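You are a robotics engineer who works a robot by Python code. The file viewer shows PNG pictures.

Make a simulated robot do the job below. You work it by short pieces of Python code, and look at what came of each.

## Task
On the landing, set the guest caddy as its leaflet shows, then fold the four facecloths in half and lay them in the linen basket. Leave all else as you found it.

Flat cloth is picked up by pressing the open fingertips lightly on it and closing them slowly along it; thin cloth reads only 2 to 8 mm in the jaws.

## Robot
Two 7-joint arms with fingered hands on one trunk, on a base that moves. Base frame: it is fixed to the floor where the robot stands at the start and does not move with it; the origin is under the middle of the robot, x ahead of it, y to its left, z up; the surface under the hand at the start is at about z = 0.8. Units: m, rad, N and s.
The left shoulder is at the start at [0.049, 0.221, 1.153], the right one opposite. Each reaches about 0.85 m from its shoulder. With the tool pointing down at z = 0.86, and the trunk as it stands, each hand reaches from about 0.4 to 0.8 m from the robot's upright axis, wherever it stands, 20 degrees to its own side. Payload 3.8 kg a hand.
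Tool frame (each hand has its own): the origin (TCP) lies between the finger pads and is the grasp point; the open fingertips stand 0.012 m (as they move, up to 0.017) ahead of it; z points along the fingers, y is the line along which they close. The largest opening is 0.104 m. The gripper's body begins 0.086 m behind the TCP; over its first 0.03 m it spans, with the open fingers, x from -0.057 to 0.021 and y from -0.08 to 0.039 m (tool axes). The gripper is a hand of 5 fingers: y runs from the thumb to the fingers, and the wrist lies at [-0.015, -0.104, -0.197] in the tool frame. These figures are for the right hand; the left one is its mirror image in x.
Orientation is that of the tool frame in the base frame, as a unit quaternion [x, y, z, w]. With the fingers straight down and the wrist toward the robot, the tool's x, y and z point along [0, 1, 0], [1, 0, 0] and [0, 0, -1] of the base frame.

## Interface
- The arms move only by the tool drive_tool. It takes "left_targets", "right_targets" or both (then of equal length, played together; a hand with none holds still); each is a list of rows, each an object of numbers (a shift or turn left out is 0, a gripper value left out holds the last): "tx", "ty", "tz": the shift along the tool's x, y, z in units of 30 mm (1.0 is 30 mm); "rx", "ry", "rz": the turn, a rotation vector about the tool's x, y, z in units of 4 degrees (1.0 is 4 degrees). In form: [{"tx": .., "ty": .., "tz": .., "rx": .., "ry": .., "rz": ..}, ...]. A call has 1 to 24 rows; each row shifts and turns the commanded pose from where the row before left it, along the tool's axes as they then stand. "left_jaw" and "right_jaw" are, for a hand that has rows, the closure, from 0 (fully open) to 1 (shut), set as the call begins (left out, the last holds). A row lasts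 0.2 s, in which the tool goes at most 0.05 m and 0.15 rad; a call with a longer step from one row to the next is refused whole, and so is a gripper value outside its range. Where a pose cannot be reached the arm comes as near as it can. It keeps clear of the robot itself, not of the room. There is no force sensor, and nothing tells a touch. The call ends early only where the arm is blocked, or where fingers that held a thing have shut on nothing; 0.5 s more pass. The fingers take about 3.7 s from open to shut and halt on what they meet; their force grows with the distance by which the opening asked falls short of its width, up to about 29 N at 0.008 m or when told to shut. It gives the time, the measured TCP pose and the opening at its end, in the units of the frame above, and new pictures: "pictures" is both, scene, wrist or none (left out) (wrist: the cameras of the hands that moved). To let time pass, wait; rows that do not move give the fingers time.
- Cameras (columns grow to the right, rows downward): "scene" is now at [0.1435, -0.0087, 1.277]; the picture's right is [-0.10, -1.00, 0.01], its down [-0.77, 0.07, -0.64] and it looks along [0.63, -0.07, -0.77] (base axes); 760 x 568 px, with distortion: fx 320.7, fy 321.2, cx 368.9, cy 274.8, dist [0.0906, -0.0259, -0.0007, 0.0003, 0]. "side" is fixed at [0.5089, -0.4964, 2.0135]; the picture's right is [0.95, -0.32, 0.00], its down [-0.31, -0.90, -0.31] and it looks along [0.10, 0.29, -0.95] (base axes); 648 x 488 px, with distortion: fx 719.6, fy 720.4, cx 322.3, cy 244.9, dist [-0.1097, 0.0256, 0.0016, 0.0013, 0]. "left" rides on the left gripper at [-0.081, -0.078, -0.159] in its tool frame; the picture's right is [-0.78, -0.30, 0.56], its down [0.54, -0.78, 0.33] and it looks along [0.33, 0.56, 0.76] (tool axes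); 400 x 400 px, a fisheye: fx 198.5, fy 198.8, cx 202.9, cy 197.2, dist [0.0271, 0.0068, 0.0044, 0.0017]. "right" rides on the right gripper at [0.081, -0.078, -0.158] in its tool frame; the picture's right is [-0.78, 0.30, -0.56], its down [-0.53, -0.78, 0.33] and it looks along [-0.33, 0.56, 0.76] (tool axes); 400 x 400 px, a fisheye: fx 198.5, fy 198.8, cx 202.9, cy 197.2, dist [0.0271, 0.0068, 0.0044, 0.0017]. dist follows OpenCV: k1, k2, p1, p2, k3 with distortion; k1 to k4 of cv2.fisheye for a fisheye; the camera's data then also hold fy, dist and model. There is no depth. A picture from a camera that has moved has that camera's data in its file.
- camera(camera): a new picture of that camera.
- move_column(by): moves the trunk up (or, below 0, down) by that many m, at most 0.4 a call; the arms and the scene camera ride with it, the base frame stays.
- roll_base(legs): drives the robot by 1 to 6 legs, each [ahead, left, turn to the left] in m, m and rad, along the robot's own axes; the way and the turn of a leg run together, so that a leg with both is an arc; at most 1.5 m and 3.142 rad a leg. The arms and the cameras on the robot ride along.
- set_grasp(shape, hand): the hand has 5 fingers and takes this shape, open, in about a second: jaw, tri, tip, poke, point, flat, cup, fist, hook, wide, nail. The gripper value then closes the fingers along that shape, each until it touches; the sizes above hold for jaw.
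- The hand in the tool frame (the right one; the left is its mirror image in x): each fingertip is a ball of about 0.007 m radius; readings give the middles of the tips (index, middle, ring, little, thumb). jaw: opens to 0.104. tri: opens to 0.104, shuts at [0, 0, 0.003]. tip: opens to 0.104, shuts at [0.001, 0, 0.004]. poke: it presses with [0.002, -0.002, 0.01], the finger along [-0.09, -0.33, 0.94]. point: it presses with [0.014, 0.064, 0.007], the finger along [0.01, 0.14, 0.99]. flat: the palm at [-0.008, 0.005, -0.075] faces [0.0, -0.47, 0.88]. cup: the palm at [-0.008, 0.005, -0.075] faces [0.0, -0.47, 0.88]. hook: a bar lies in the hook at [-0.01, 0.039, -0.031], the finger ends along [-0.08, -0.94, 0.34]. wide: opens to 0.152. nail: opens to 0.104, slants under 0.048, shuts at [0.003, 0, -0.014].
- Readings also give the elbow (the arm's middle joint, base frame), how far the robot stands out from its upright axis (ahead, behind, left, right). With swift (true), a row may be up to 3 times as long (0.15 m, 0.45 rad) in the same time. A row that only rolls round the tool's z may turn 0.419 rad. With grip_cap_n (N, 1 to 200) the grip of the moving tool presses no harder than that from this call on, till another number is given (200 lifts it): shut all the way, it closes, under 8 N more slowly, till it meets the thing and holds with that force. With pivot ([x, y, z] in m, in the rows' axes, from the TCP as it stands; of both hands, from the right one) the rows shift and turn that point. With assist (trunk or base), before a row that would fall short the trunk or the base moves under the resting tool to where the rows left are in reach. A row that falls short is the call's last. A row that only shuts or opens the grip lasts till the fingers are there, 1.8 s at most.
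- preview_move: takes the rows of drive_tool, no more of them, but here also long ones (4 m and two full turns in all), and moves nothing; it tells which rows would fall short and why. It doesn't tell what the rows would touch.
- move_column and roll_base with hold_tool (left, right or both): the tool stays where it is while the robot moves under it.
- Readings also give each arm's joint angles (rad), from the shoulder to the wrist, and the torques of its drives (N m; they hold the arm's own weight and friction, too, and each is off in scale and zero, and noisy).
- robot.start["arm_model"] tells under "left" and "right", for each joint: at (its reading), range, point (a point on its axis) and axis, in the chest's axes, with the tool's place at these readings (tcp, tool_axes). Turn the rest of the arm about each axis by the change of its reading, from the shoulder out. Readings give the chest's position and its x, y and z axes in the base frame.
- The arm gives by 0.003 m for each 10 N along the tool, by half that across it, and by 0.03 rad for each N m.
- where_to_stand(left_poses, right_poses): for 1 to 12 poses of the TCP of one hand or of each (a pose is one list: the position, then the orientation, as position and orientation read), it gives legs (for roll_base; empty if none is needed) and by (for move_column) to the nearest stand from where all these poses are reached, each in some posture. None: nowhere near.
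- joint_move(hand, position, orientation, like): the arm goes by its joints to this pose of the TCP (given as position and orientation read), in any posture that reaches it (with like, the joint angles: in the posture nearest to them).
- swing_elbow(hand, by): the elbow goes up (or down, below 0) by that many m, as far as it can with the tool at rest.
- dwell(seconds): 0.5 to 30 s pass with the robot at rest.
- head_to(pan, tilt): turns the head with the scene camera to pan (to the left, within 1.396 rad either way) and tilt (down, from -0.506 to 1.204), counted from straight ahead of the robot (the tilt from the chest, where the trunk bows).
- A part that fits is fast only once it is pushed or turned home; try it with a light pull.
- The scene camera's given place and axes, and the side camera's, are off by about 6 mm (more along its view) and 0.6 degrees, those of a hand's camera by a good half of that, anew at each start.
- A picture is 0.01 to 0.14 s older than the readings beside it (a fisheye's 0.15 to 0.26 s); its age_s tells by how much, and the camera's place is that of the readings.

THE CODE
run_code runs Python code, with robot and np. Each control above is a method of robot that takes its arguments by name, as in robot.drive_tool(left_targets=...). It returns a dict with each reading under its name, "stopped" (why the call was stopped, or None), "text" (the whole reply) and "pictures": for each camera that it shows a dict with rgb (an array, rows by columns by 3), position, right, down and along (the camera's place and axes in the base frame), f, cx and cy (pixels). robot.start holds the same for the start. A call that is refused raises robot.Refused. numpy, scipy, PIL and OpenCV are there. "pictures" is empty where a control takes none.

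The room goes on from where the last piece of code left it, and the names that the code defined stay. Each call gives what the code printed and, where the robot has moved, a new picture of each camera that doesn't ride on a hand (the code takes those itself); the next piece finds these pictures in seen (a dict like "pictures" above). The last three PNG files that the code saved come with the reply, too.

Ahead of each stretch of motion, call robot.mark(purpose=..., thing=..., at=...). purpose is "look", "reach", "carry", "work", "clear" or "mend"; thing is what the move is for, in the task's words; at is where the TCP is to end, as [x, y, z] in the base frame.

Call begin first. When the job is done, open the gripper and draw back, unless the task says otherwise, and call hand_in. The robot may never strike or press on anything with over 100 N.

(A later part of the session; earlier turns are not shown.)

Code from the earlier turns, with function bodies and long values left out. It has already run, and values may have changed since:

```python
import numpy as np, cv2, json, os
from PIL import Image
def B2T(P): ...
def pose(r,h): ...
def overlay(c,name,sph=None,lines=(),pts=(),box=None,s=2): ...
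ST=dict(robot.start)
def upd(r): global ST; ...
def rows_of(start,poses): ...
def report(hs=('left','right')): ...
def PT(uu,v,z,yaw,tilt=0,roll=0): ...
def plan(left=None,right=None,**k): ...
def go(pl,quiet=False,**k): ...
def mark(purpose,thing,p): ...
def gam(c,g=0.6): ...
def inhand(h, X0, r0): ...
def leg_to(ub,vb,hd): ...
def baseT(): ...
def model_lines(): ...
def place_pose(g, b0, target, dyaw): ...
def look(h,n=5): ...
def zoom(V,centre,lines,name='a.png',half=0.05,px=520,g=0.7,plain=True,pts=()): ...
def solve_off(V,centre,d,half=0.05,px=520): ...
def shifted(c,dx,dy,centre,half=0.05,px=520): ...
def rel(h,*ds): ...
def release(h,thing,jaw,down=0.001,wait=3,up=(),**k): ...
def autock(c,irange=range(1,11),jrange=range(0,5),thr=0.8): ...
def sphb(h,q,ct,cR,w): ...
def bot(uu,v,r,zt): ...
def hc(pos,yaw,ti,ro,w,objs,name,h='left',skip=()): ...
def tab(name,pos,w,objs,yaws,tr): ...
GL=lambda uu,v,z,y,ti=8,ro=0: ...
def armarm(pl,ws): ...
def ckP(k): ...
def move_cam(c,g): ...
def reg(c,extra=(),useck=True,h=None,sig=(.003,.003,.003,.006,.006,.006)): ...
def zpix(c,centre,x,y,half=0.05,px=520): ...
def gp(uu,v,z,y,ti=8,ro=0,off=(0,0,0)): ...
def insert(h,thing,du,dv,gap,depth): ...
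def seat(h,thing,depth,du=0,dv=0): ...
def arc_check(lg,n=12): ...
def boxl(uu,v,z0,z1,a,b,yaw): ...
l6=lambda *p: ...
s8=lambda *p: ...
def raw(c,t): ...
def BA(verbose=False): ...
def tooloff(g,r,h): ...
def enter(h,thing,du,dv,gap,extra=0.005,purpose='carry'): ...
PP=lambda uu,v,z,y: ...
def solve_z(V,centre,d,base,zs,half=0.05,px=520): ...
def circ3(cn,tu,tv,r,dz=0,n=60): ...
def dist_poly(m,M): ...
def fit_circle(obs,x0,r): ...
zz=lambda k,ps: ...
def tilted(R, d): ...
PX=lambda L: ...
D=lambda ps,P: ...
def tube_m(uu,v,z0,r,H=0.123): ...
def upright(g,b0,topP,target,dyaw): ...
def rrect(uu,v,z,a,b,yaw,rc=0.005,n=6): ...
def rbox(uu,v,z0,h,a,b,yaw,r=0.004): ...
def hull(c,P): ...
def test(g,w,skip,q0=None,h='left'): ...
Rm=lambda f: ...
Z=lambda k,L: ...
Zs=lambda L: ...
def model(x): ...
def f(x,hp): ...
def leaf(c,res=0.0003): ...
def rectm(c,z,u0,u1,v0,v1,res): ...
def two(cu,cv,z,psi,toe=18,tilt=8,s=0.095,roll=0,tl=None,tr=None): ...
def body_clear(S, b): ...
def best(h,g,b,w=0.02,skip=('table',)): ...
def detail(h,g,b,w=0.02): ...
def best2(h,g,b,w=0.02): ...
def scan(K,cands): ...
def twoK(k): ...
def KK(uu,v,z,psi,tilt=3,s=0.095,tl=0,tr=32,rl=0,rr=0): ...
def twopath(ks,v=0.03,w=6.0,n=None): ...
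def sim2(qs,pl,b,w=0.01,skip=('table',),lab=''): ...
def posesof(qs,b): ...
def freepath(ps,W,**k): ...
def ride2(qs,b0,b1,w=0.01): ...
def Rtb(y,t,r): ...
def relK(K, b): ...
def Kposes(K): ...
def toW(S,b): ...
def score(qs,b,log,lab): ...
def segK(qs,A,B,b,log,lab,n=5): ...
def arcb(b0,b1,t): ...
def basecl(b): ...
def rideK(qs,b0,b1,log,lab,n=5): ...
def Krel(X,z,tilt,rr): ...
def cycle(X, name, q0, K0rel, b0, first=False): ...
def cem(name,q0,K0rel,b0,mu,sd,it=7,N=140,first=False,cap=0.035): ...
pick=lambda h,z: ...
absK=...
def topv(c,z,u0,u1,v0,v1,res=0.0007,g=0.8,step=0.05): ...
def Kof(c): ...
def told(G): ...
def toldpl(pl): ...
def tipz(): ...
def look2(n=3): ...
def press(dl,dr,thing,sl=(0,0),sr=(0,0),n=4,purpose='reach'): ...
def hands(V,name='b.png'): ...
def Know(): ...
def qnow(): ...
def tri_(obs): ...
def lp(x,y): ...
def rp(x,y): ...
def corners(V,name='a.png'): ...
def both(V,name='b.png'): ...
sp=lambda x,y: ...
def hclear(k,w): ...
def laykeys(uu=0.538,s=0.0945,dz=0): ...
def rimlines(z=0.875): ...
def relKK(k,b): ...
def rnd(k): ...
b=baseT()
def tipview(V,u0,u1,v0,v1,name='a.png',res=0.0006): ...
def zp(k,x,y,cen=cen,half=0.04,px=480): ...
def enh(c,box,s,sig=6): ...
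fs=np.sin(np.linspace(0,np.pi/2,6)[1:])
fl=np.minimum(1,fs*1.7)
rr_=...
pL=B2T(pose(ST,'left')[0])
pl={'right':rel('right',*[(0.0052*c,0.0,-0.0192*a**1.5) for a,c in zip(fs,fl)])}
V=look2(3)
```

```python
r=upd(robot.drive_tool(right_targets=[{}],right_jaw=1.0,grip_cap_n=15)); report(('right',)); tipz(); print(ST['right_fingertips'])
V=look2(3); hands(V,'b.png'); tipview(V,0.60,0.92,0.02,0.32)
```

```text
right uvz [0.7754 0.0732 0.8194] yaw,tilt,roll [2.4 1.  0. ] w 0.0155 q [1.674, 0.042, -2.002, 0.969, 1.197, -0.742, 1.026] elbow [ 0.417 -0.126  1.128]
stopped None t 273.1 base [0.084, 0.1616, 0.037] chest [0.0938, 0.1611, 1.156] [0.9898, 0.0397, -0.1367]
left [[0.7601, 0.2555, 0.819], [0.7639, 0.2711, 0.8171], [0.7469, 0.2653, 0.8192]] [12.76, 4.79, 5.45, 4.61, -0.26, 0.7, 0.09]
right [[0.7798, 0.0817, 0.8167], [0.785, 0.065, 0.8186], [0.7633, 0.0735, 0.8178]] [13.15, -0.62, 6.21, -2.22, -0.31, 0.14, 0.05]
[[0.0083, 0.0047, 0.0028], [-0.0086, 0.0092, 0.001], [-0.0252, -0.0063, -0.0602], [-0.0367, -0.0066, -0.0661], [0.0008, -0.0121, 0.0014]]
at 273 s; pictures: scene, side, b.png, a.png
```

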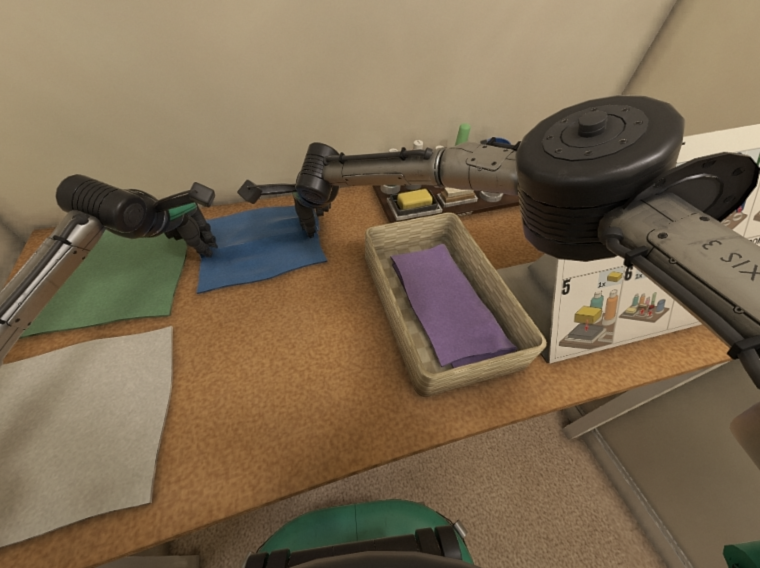

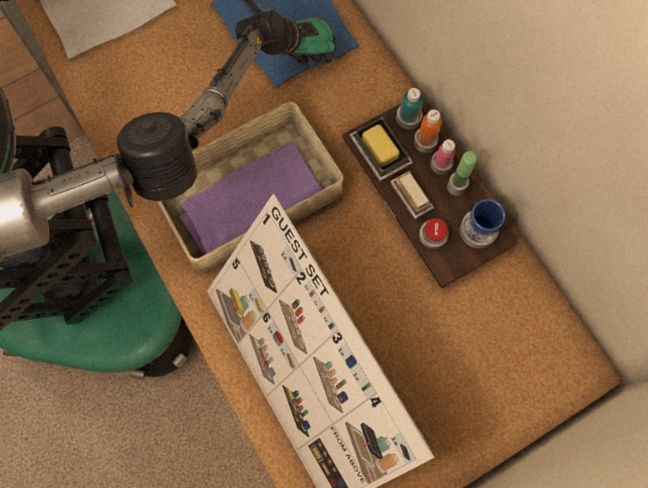

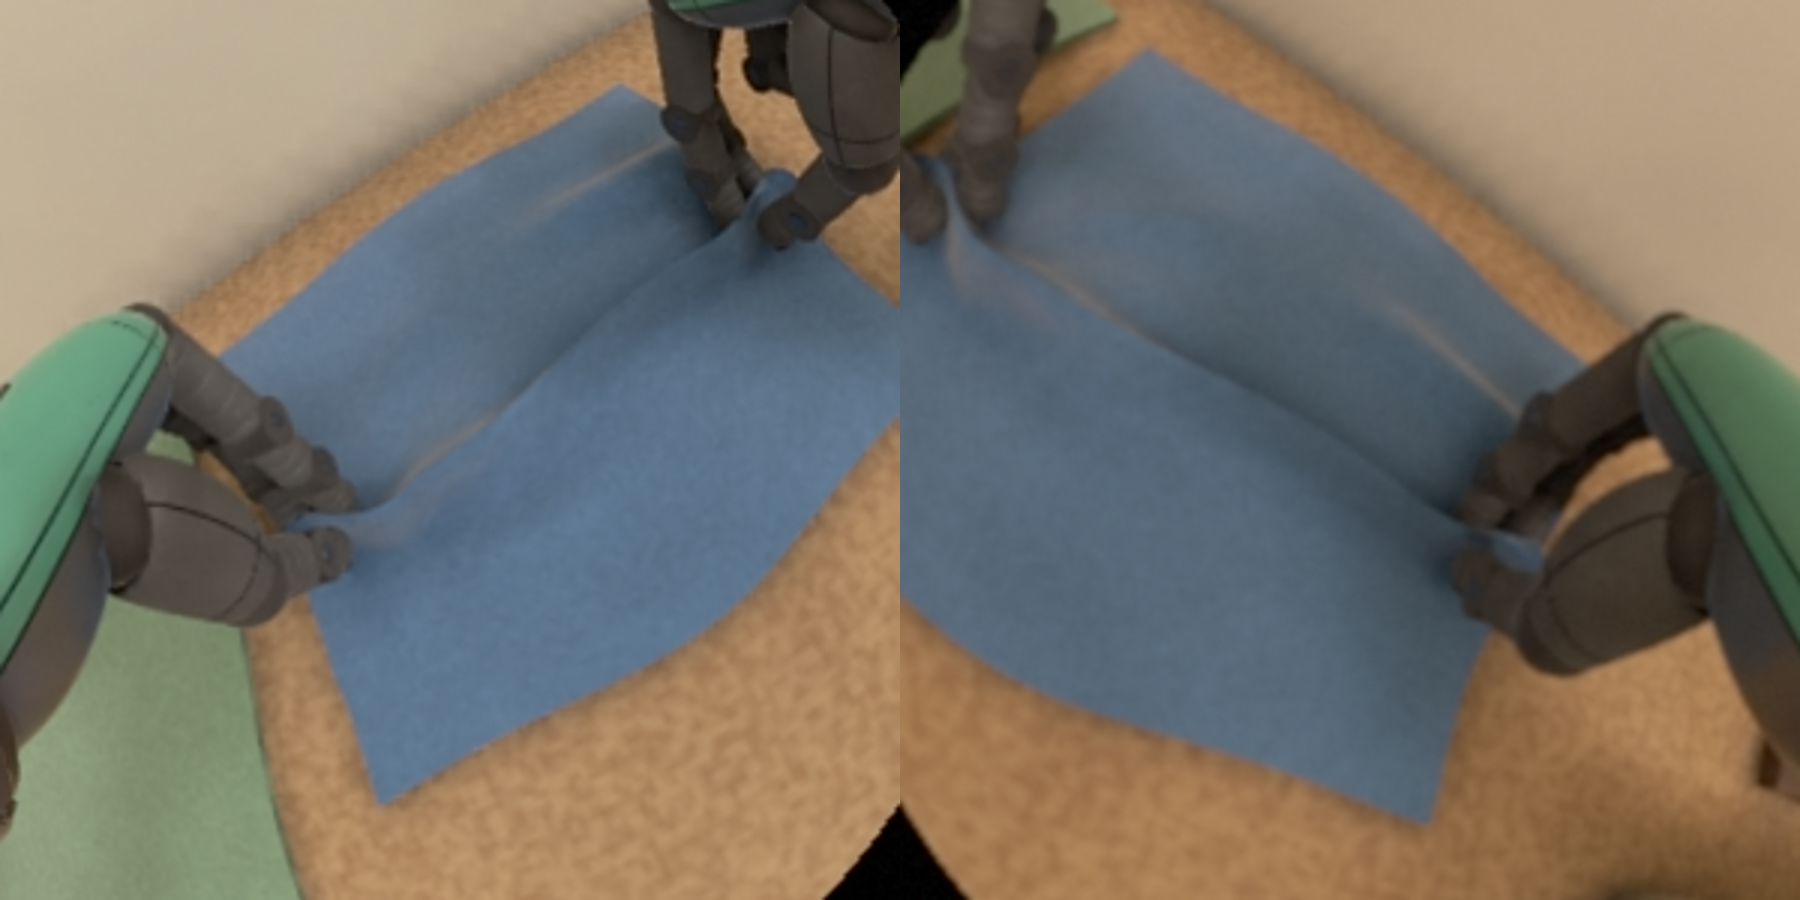

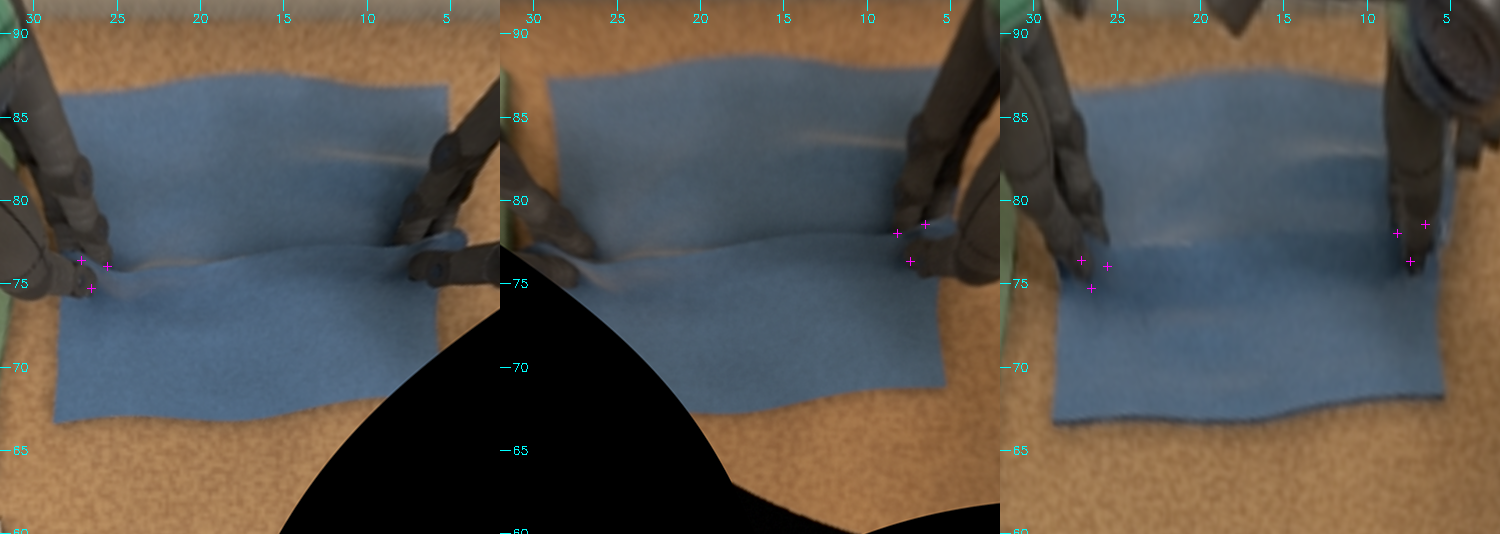

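```python
b=baseT(); K0=Know(); print(rnd(K0))
Sb=(0.07,0.255,-43); kc=KK(0.56,0.08,0.998,-25,15,s=0.095,rr=4); Kc=absK(kc,b)
K1=dict(K0,z=0.925,u=K0['u']-0.012,psi=0,tilt=4,s=0.096,tl=3,tr=10,rl=4,rr=3)
pl=twopath([K0,dict(K0,z=K0['z']+0.014),K1,Kc],v=0.022,w=4); q3=sim2(qnow(),pl,b,lab='lift'); ride2(q3,b,Sb)
pl=toldpl(pl); mark('work','blue facecloth',pl['left'][-1][0]); go(pl); print(ST['left_fingertips'],ST['right_fingertips'])
V=look2(3); both(V); Image.fromarray(overlay(gam(V['scene'],0.7),None,box=(190,120,430,280),s=5)).save('a.png')
```

```text
{'u': 0.767, 'v': 0.167, 'z': 0.821, 'psi': 3.726, 'tilt': 1.05, 's': 0.097, 'tl': 7.826, 'tr': -1.326, 'rl': 7.8, 'rr': 0.0}
lift n 16 arm-arm 0.020
    l (0.0413, 'wallL', 51, 1) body 0.059 err 0.0000 lim (0.56, 6) q2max 0.69 [ 0.87  0.68 -0.45  1.86  0.84 -1.26  0.18] elb [0.41 0.49 1.  ] reach 0.42
    r (0.084, 'bL', 33, 0) body 0.024 err 0.0000 lim (0.43, 4) q2max 0.59 [ 2.09  0.59 -1.93  2.09  0.83 -1.14  1.67] elb [ 0.34 -0.27  1.24] reach 0.36
  ride [  0.12   0.14 -10.48] [  0.07   0.26 -43.  ] {'left': (0.0474, 'wallL', 51), 'right': (0.109, 'bL', 19)}
left uvz [0.7354 0.1935 0.9953] yaw,tilt,roll [-35.   14.8  -0.1] w 0.0 q [0.874, 0.679, -0.457, 1.866, 0.836, -1.262, 0.199] elbow [0.411 0.486 0.993]
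right uvz [0.6295 0.0424 1.    ] yaw,tilt,roll [-3.4 14.8  3.7] w 0.0 q [2.101, 0.576, -1.915, 2.073, 0.855, -1.15, 1.662] elbow [ 0.342 -0.265  1.24 ]
stopped None t 277.1 base [0.084, 0.1616, 0.037] chest [0.0946, 0.1611, 1.155] [0.9896, 0.0398, -0.1381]
[[-0.0084, 0.0034, 0.0053], [0.0082, 0.0055, 0.0042], [0.0243, -0.0045, -0.0662], [0.037, -0.0041, -0.0696], [0.0, -0.0102, 0.003]] [[0.0119, 0.0016, 0.004], [-0.008, 0.0054, 0.004], [-0.025, -0.0044, -0.0658], [-0.0373, -0.0047, -0.0715], [0.0014, -0.0119, 0.0033]]
at 278 s; pictures: scene, side, b.png, a.png
```

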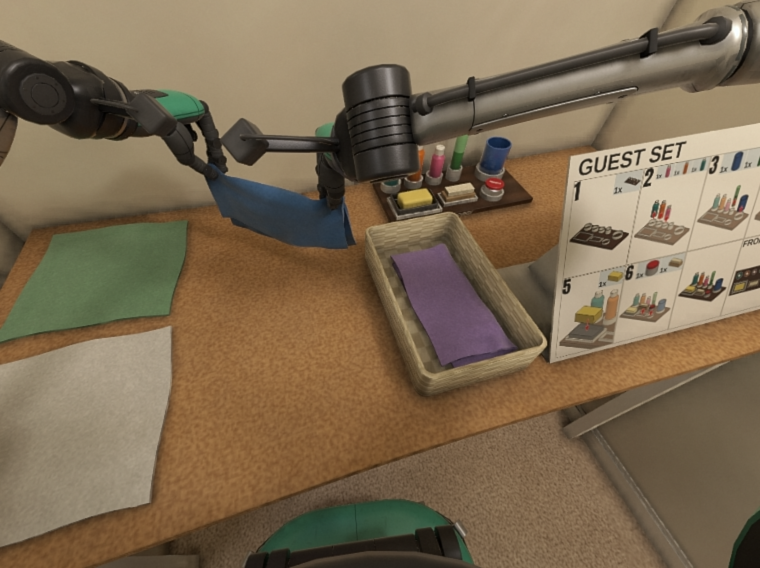

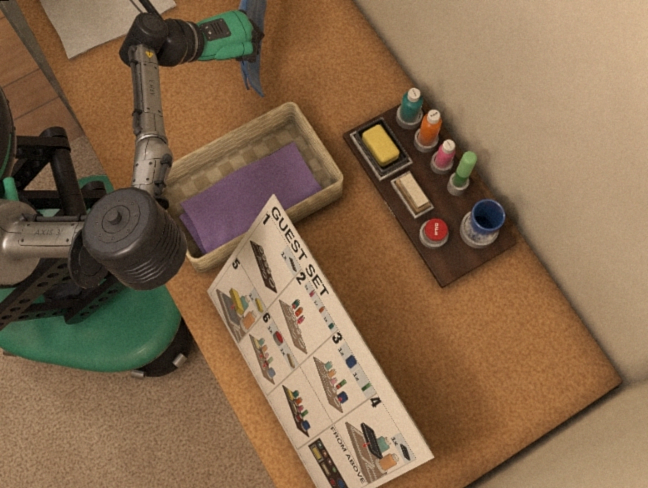

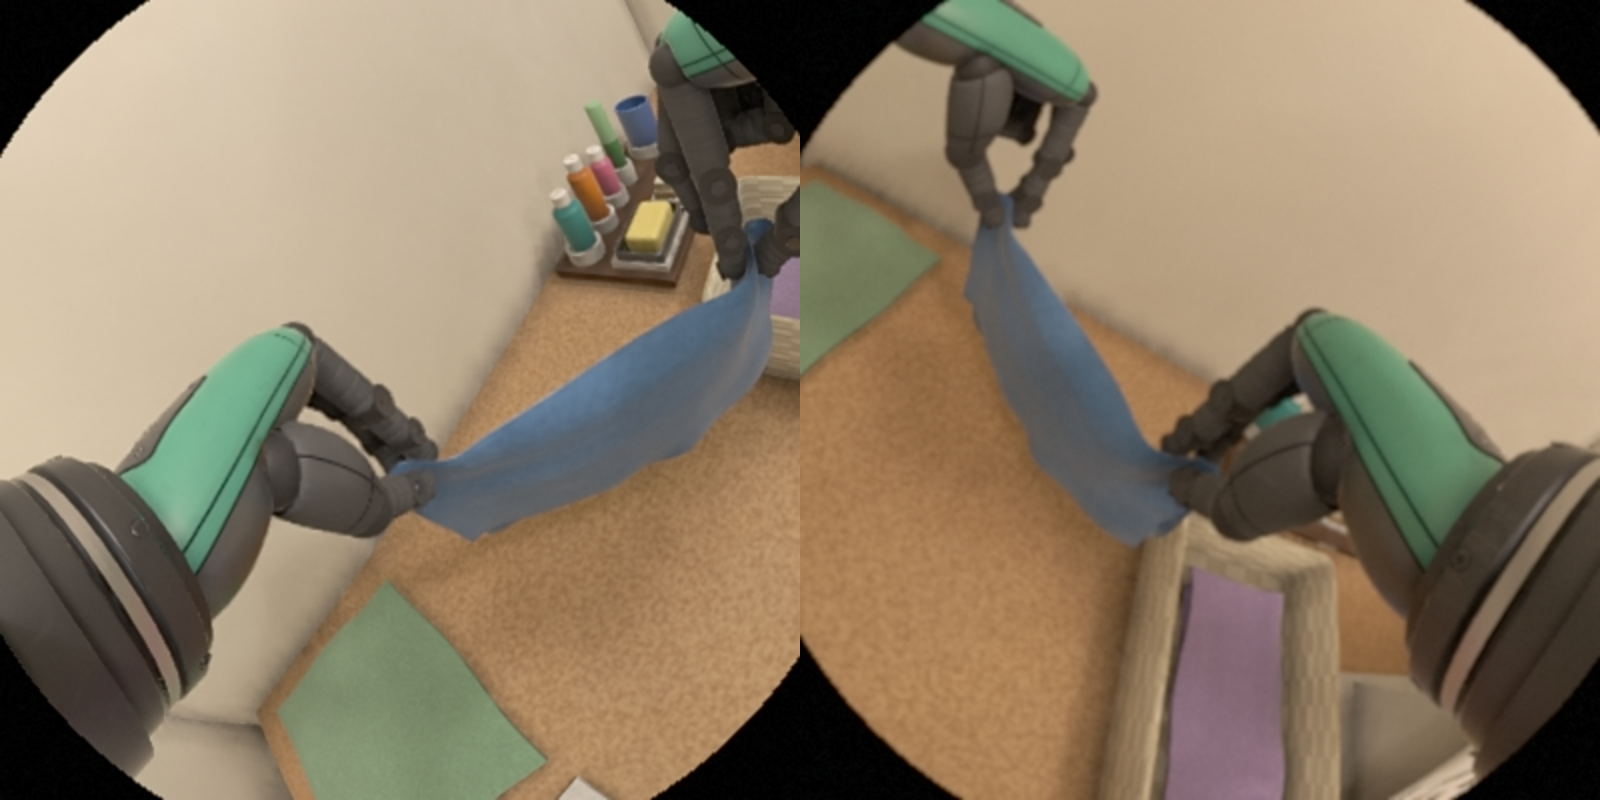

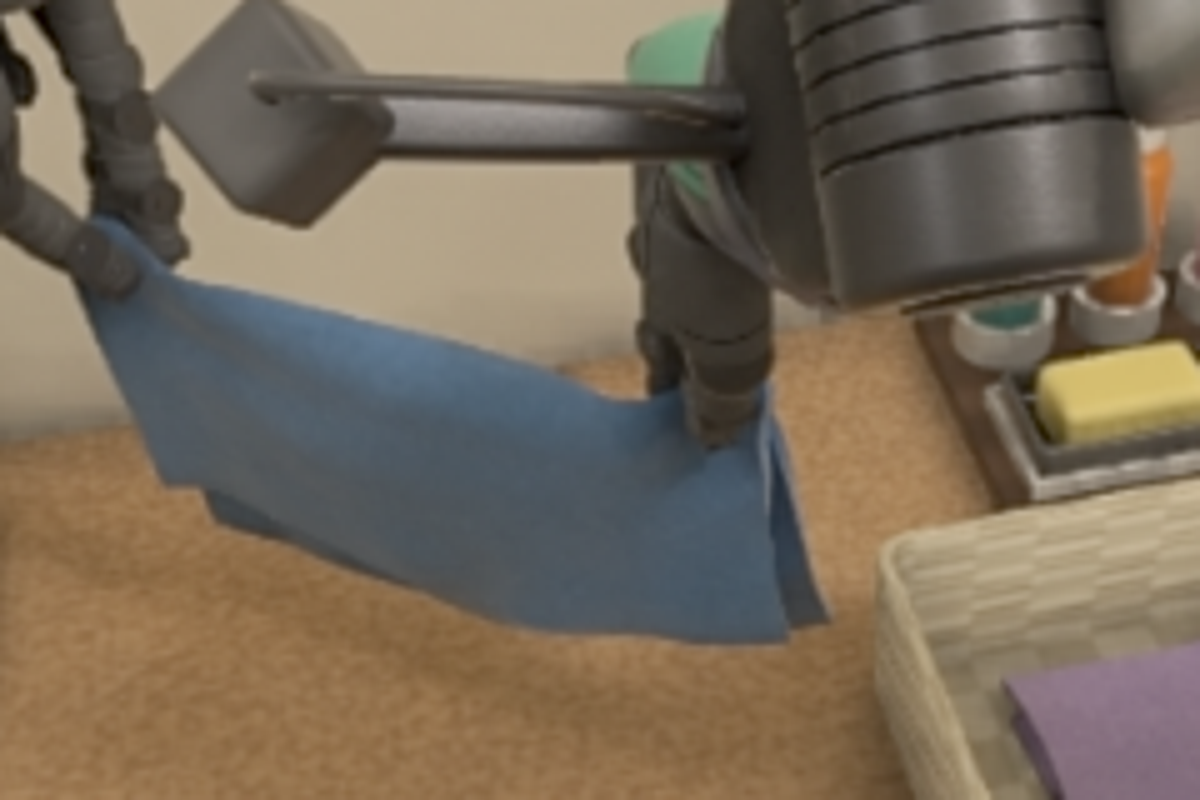

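```python
sp=lambda x,y:(190+x/5,120+y/5)
print('nearL',tri_({'left':(236,270.5),'right':(82.5,146.5),'scene':sp(165,485)}))
print('farL',tri_({'right':(86.5,157.5),'scene':sp(215,520)}))
print('nearR',tri_({'right':(167.5,273),'scene':sp(788,642)}))
print('farR',tri_({'right':(181,267.5),'scene':sp(830,622)}))
Image.fromarray(np.hstack([overlay(gam(V['right'],0.6),None,box=(130,210,230,300),s=8),overlay(gam(V['side'],0.6),None,box=(215,10,305,100),s=8)])).save('a.png')
```

```text
nearL (array([0.7442, 0.2146, 0.9024]), [1.4, 4.2, 2.8])
farL (array([0.77  , 0.2109, 0.8613]), [2.1, 2.1])
nearR (array([0.6238, 0.0218, 0.8904]), [1.5, 1.5])
farR (array([0.6433, 0.0004, 0.8787]), [4.3, 4.3])
at 278 s; pictures: a.png
```

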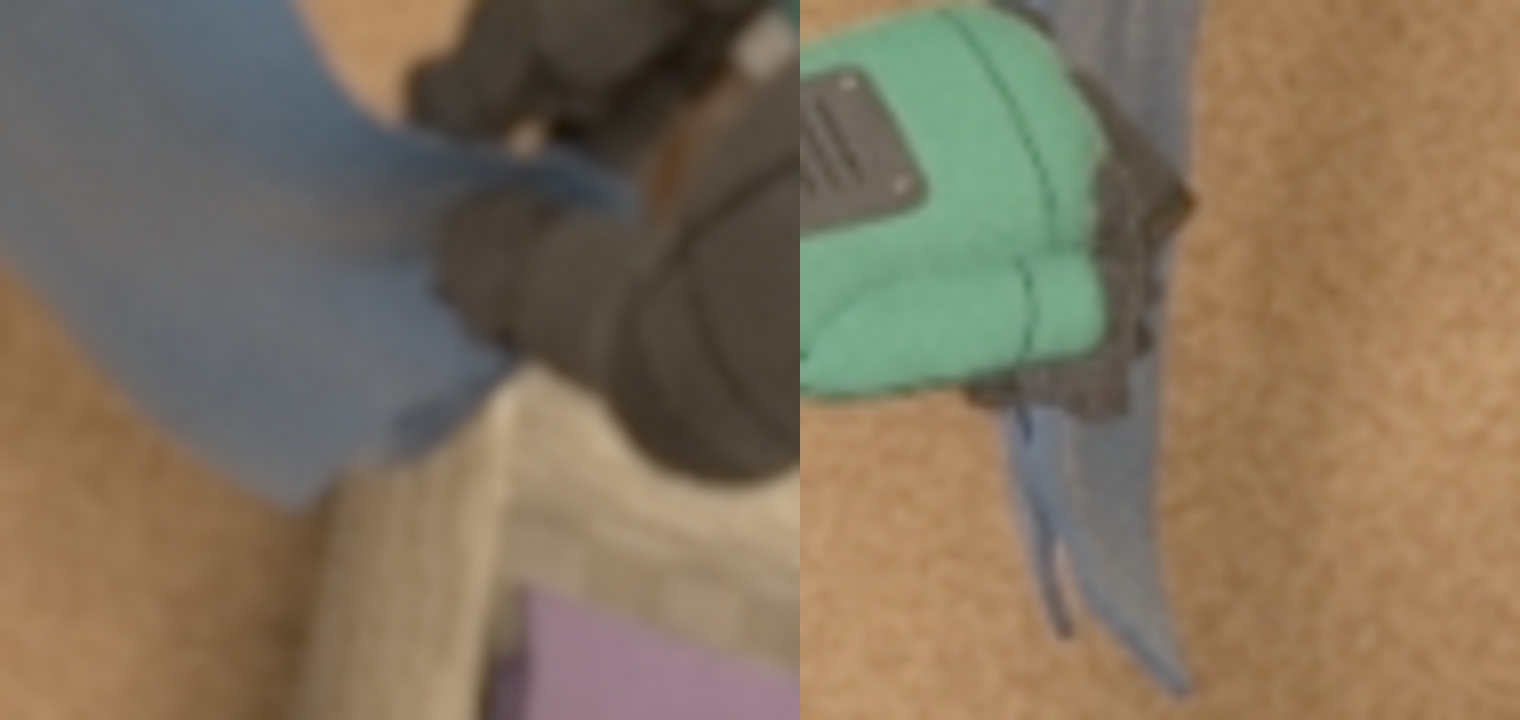

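```python
lg=leg_to(*Sb); print(lg,arc_check(lg).min()); ride2(qnow(),baseT(),Sb)
mark('carry','blue facecloth',twoK(absK(kc,Sb))['left'][0])
r=upd(robot.roll_base(legs=[lg])); b=baseT(); print(b); K0=Know(); print(rnd(K0))
def laykeys(uu=0.5335,s=0.0945,dz=0,v0=-0.052,v1=-0.152):
    return [KK(uu,v0,0.993,-90,17,s=s,tl=0,tr=32,rl=0,rr=2),KK(uu,v0-0.002,0.940+dz,-90,19,s=s,tl=0,tr=32,rl=-1,rr=0),KK(uu,(v0+v1)/2-0.006,0.886+dz,-90,21,s=s,tl=0,tr=32,rl=-2,rr=-2),KK(uu,v1,0.849+dz*0.5,-90,22,s=s,tl=0,tr=32,rl=-3,rr=-3)]
LK=laykeys(0.534,dz=0.008); pl=twopath([K0]+LK,v=0.02,w=4); q2=sim2(qnow(),pl,b,lab='lay')
V=look2(2); both(V)
```

```text
[-0.0955, 0.0831, -0.5676] 0.026
  ride [  0.12   0.14 -10.48] [  0.07   0.26 -43.  ] {'left': (0.0479, 'wallL', 51), 'right': (0.1155, 'bL', 19)}
(np.float64(0.07254201094562059), np.float64(0.25348007150063195), np.float64(-42.90946736242055))
{'u': 0.537, 'v': -0.07, 'z': 0.997, 'psi': -67.286, 'tilt': 14.75, 's': 0.095, 'tl': 0.114, 'tr': 31.386, 'rl': 0.1, 'rr': 3.8}
lay n 17 arm-arm 0.058
    l (0.016, 'bF', 16, 16) body 0.043 err 0.0000 lim (0.68, 4) q2max 0.68 [ 0.89  0.36 -0.56  1.2   1.14 -0.83 -0.67] elb [0.47 0.3  0.97] reach 0.54
    r (0.0097, 'bN', 11, 16) body 0.032 err 0.0000 lim (0.34, 3) q2max 0.56 [ 1.89  0.26 -2.22  1.86  0.6  -1.44  2.17] elb [ 0.13 -0.18  1.19] reach 0.42
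at 281 s; pictures: scene, side, b.png
```

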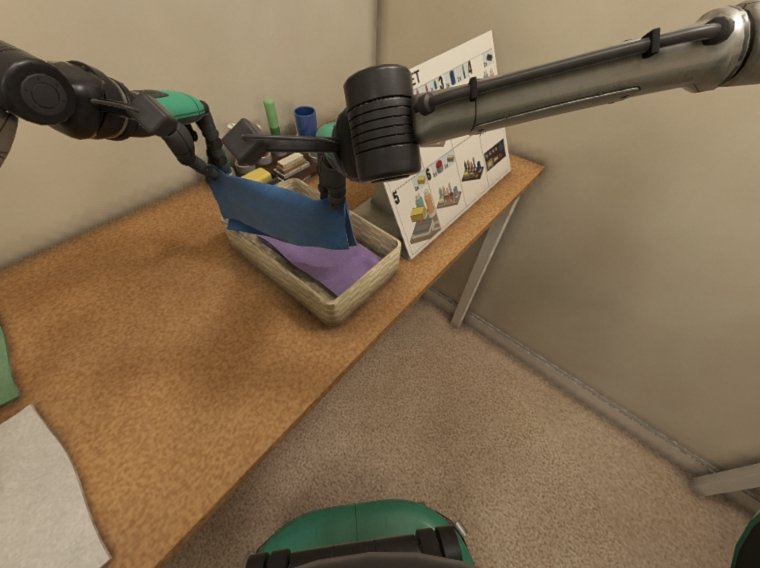

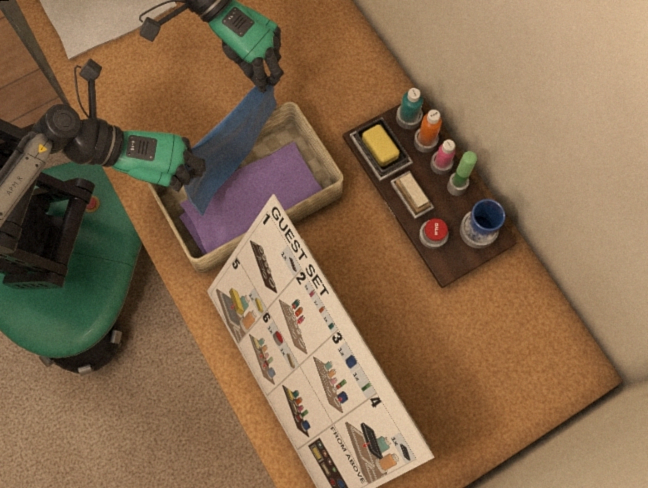

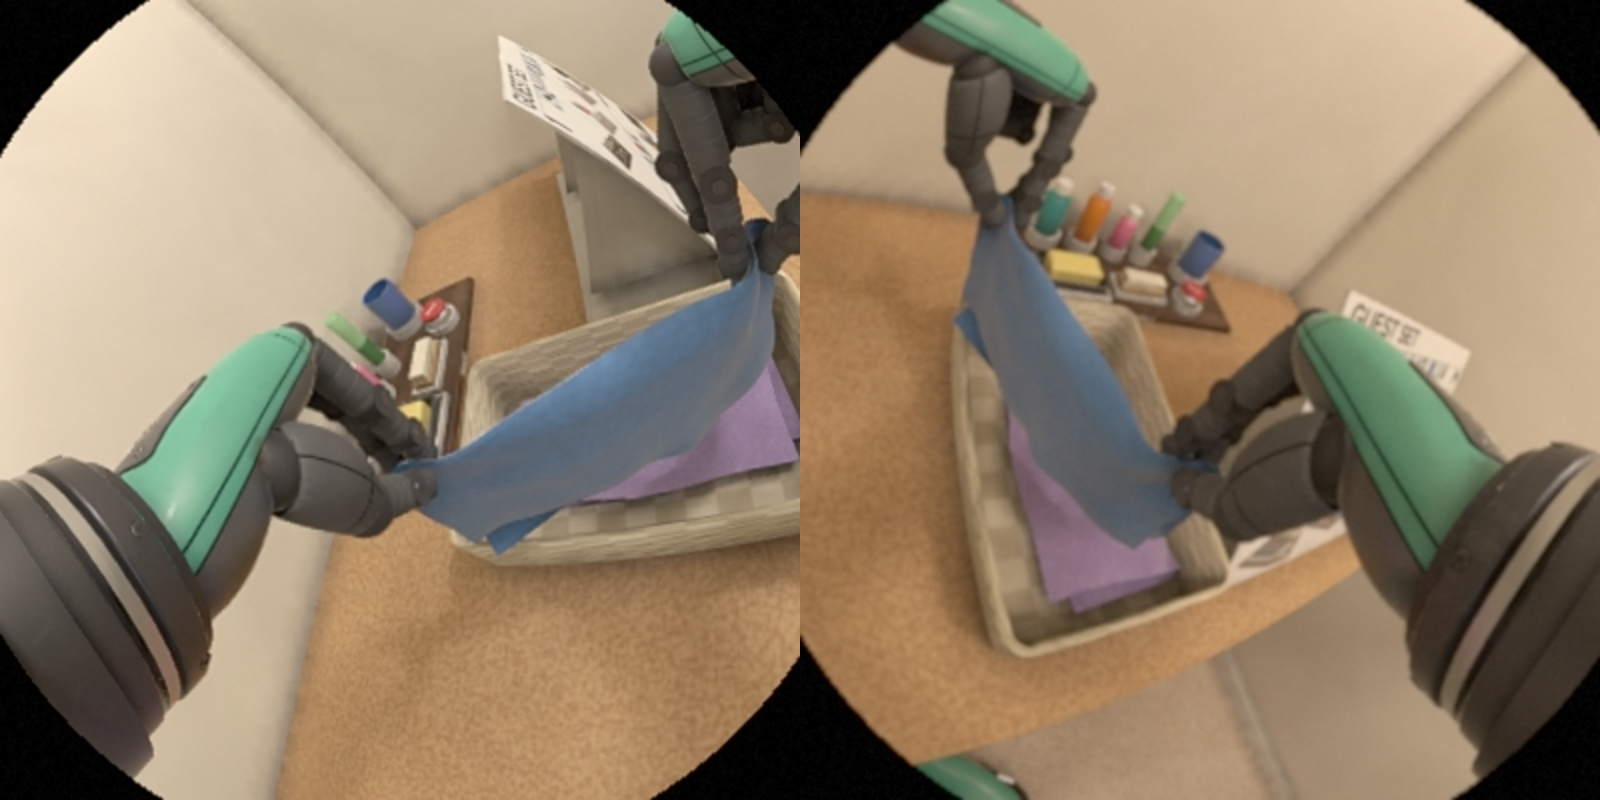

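```python
pl=twopath([K0,dict(LK[0],z=1.008,v=-0.056,psi=-88),dict(LK[1],z=0.962,v=-0.053)],v=0.02,w=4); q2=sim2(qnow(),pl,b,lab='lay')
pl=toldpl(pl); mark('carry','blue facecloth',pl['left'][-1][0]); go(pl)
V=look2(2); both(V); Image.fromarray(overlay(gam(V['side'],0.7),None,box=(120,40,380,290),s=4)).save('a.png')
```

```text
lay n 10 arm-arm 0.063
    l (0.0736, 'bL', 19, 9) body 0.059 err 0.0000 lim (0.67, 4) q2max 0.68 [ 0.84  0.64 -0.43  1.63  1.22 -1.11 -0.41] elb [0.5  0.38 0.99] reach 0.47
    r (0.0739, 'bL', 19, 9) body 0.032 err 0.0000 lim (0.36, 6) q2max 0.57 [ 2.04  0.2  -1.94  2.01  0.89 -1.65  2.13] elb [ 0.14 -0.15  1.24] reach 0.38
left uvz [ 0.6246 -0.053   0.959 ] yaw,tilt,roll [-90.1  19.1   1.2] w 0.0 q [0.848, 0.63, -0.426, 1.635, 1.211, -1.117, -0.407] elbow [0.499 0.38  0.983]
right uvz [ 0.4415 -0.0496  0.9664] yaw,tilt,roll [-57.7  18.9   0. ] w 0.0 q [2.049, 0.197, -1.922, 2.0, 0.899, -1.655, 2.108] elbow [ 0.141 -0.153  1.237]
stopped None t 284.5 base [0.0155, 0.263, -0.529] chest [0.0229, 0.2582, 1.1548] [0.8561, -0.4979, -0.1383]
at 285 s; pictures: scene, side, b.png, a.png
```

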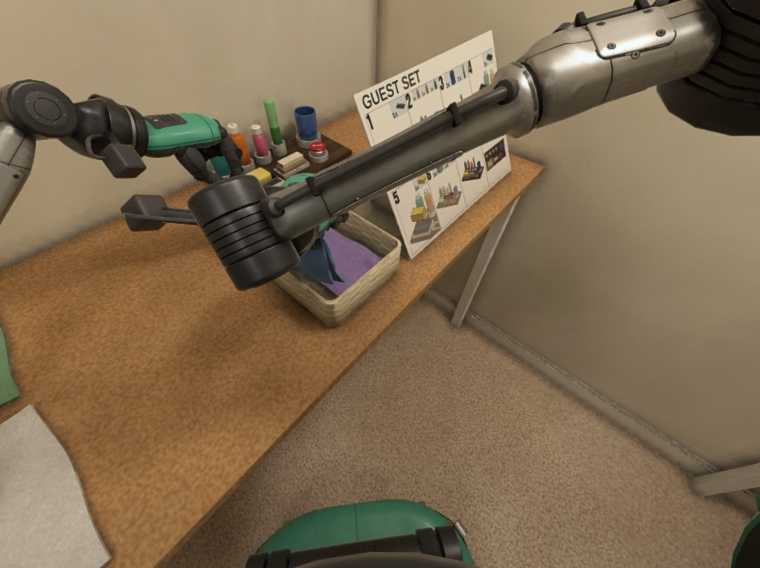

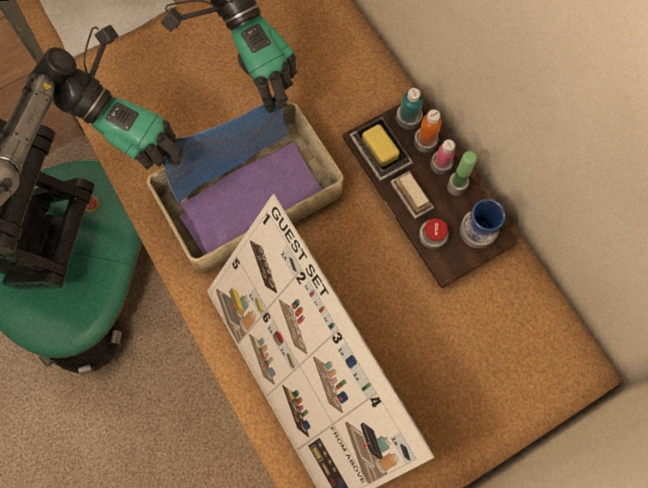

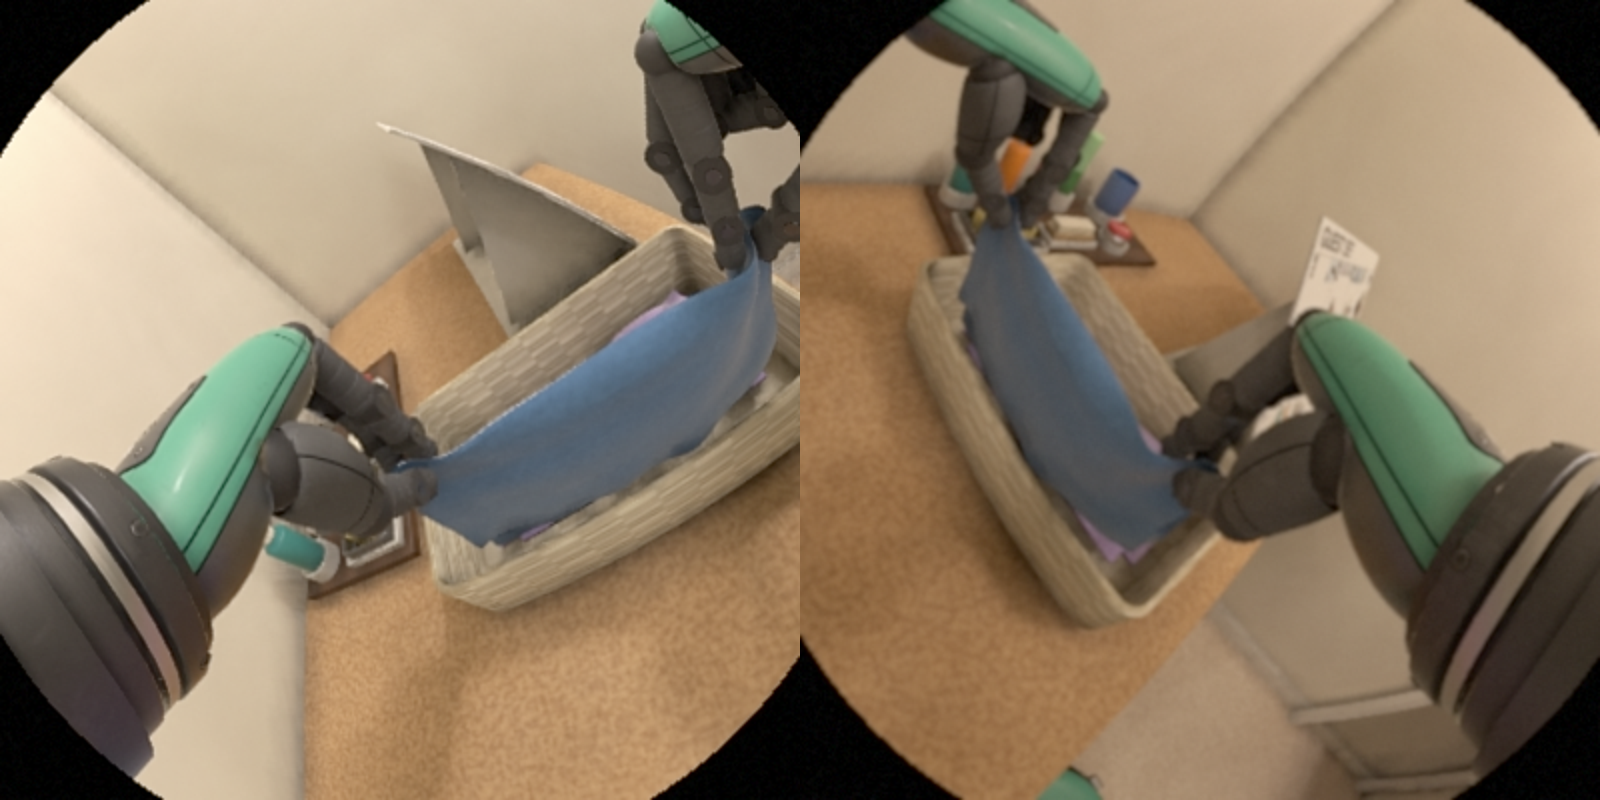

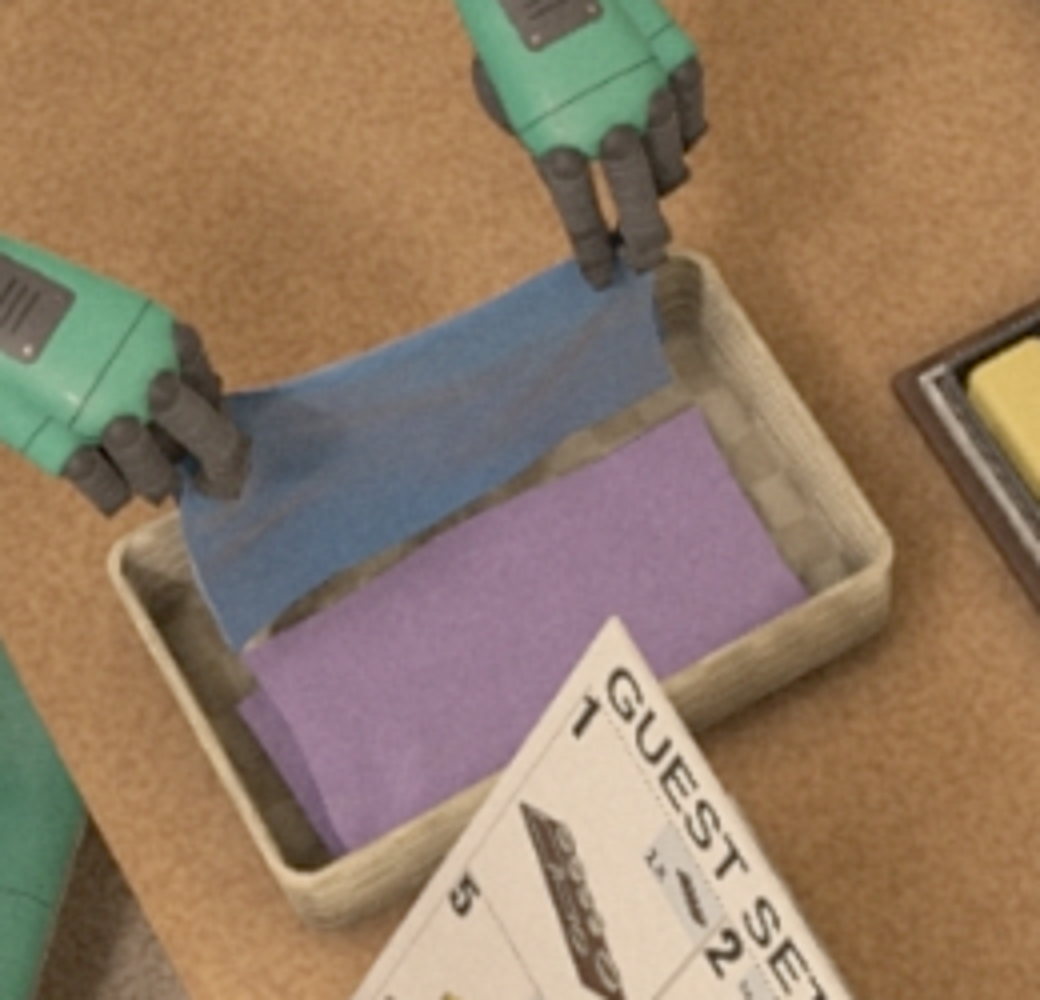

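```python
print(tri_({'side':(120+237/4,40+648/4),'right':(182.5,269),'scene':(342,281)}))
K0=Know()
ks=[K0,dict(LK[1],z=0.940,v=-0.062),dict(LK[1],z=0.921,v=-0.098,tilt=20),dict(LK[2],z=0.890,v=-0.128),dict(LK[3],v=-0.156,z=0.853)]
pl=twopath(ks,v=0.017,w=4); q2=sim2(qnow(),pl,b,lab='lay')
pl=toldpl(pl); mark('carry','blue facecloth',pl['left'][-1][0]); go(pl)
V=look2(2); both(V); Image.fromarray(overlay(gam(V['side'],0.7),None,box=(120,40,380,290),s=4)).save('a.png')
```

```text
(array([ 0.4137, -0.0843,  0.8605]), [3.3, 7.9, 8.7])
lay n 12 arm-arm 0.058
    l (0.0125, 'bR', 1, 11) body 0.043 err 0.0000 lim (0.74, 2) q2max 0.63 [ 0.89  0.34 -0.56  1.19  1.14 -0.83 -0.67] elb [0.47 0.3  0.97] reach 0.55
    r (0.0097, 'bN', 11, 11) body 0.032 err 0.0000 lim (0.35, 3) q2max 0.28 [ 1.89  0.28 -2.22  1.85  0.59 -1.44  2.16] elb [ 0.13 -0.18  1.19] reach 0.42
left uvz [ 0.625  -0.1559  0.8504] yaw,tilt,roll [-89.9  22.    2.7] w 0.0 q [0.897, 0.332, -0.559, 1.175, 1.14, -0.824, -0.675] elbow [0.467 0.298 0.966]
right uvz [ 0.4404 -0.1537  0.8568] yaw,tilt,roll [-58.4  22.2  -3. ] w 0.0 q [1.887, 0.274, -2.204, 1.848, 0.595, -1.449, 2.149] elbow [ 0.128 -0.177  1.187]
stopped None t 287.7 base [0.0155, 0.263, -0.529] chest [0.022, 0.2586, 1.1575] [0.8565, -0.4981, -0.1351]
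at 288 s; pictures: scene, side, b.png, a.png
```

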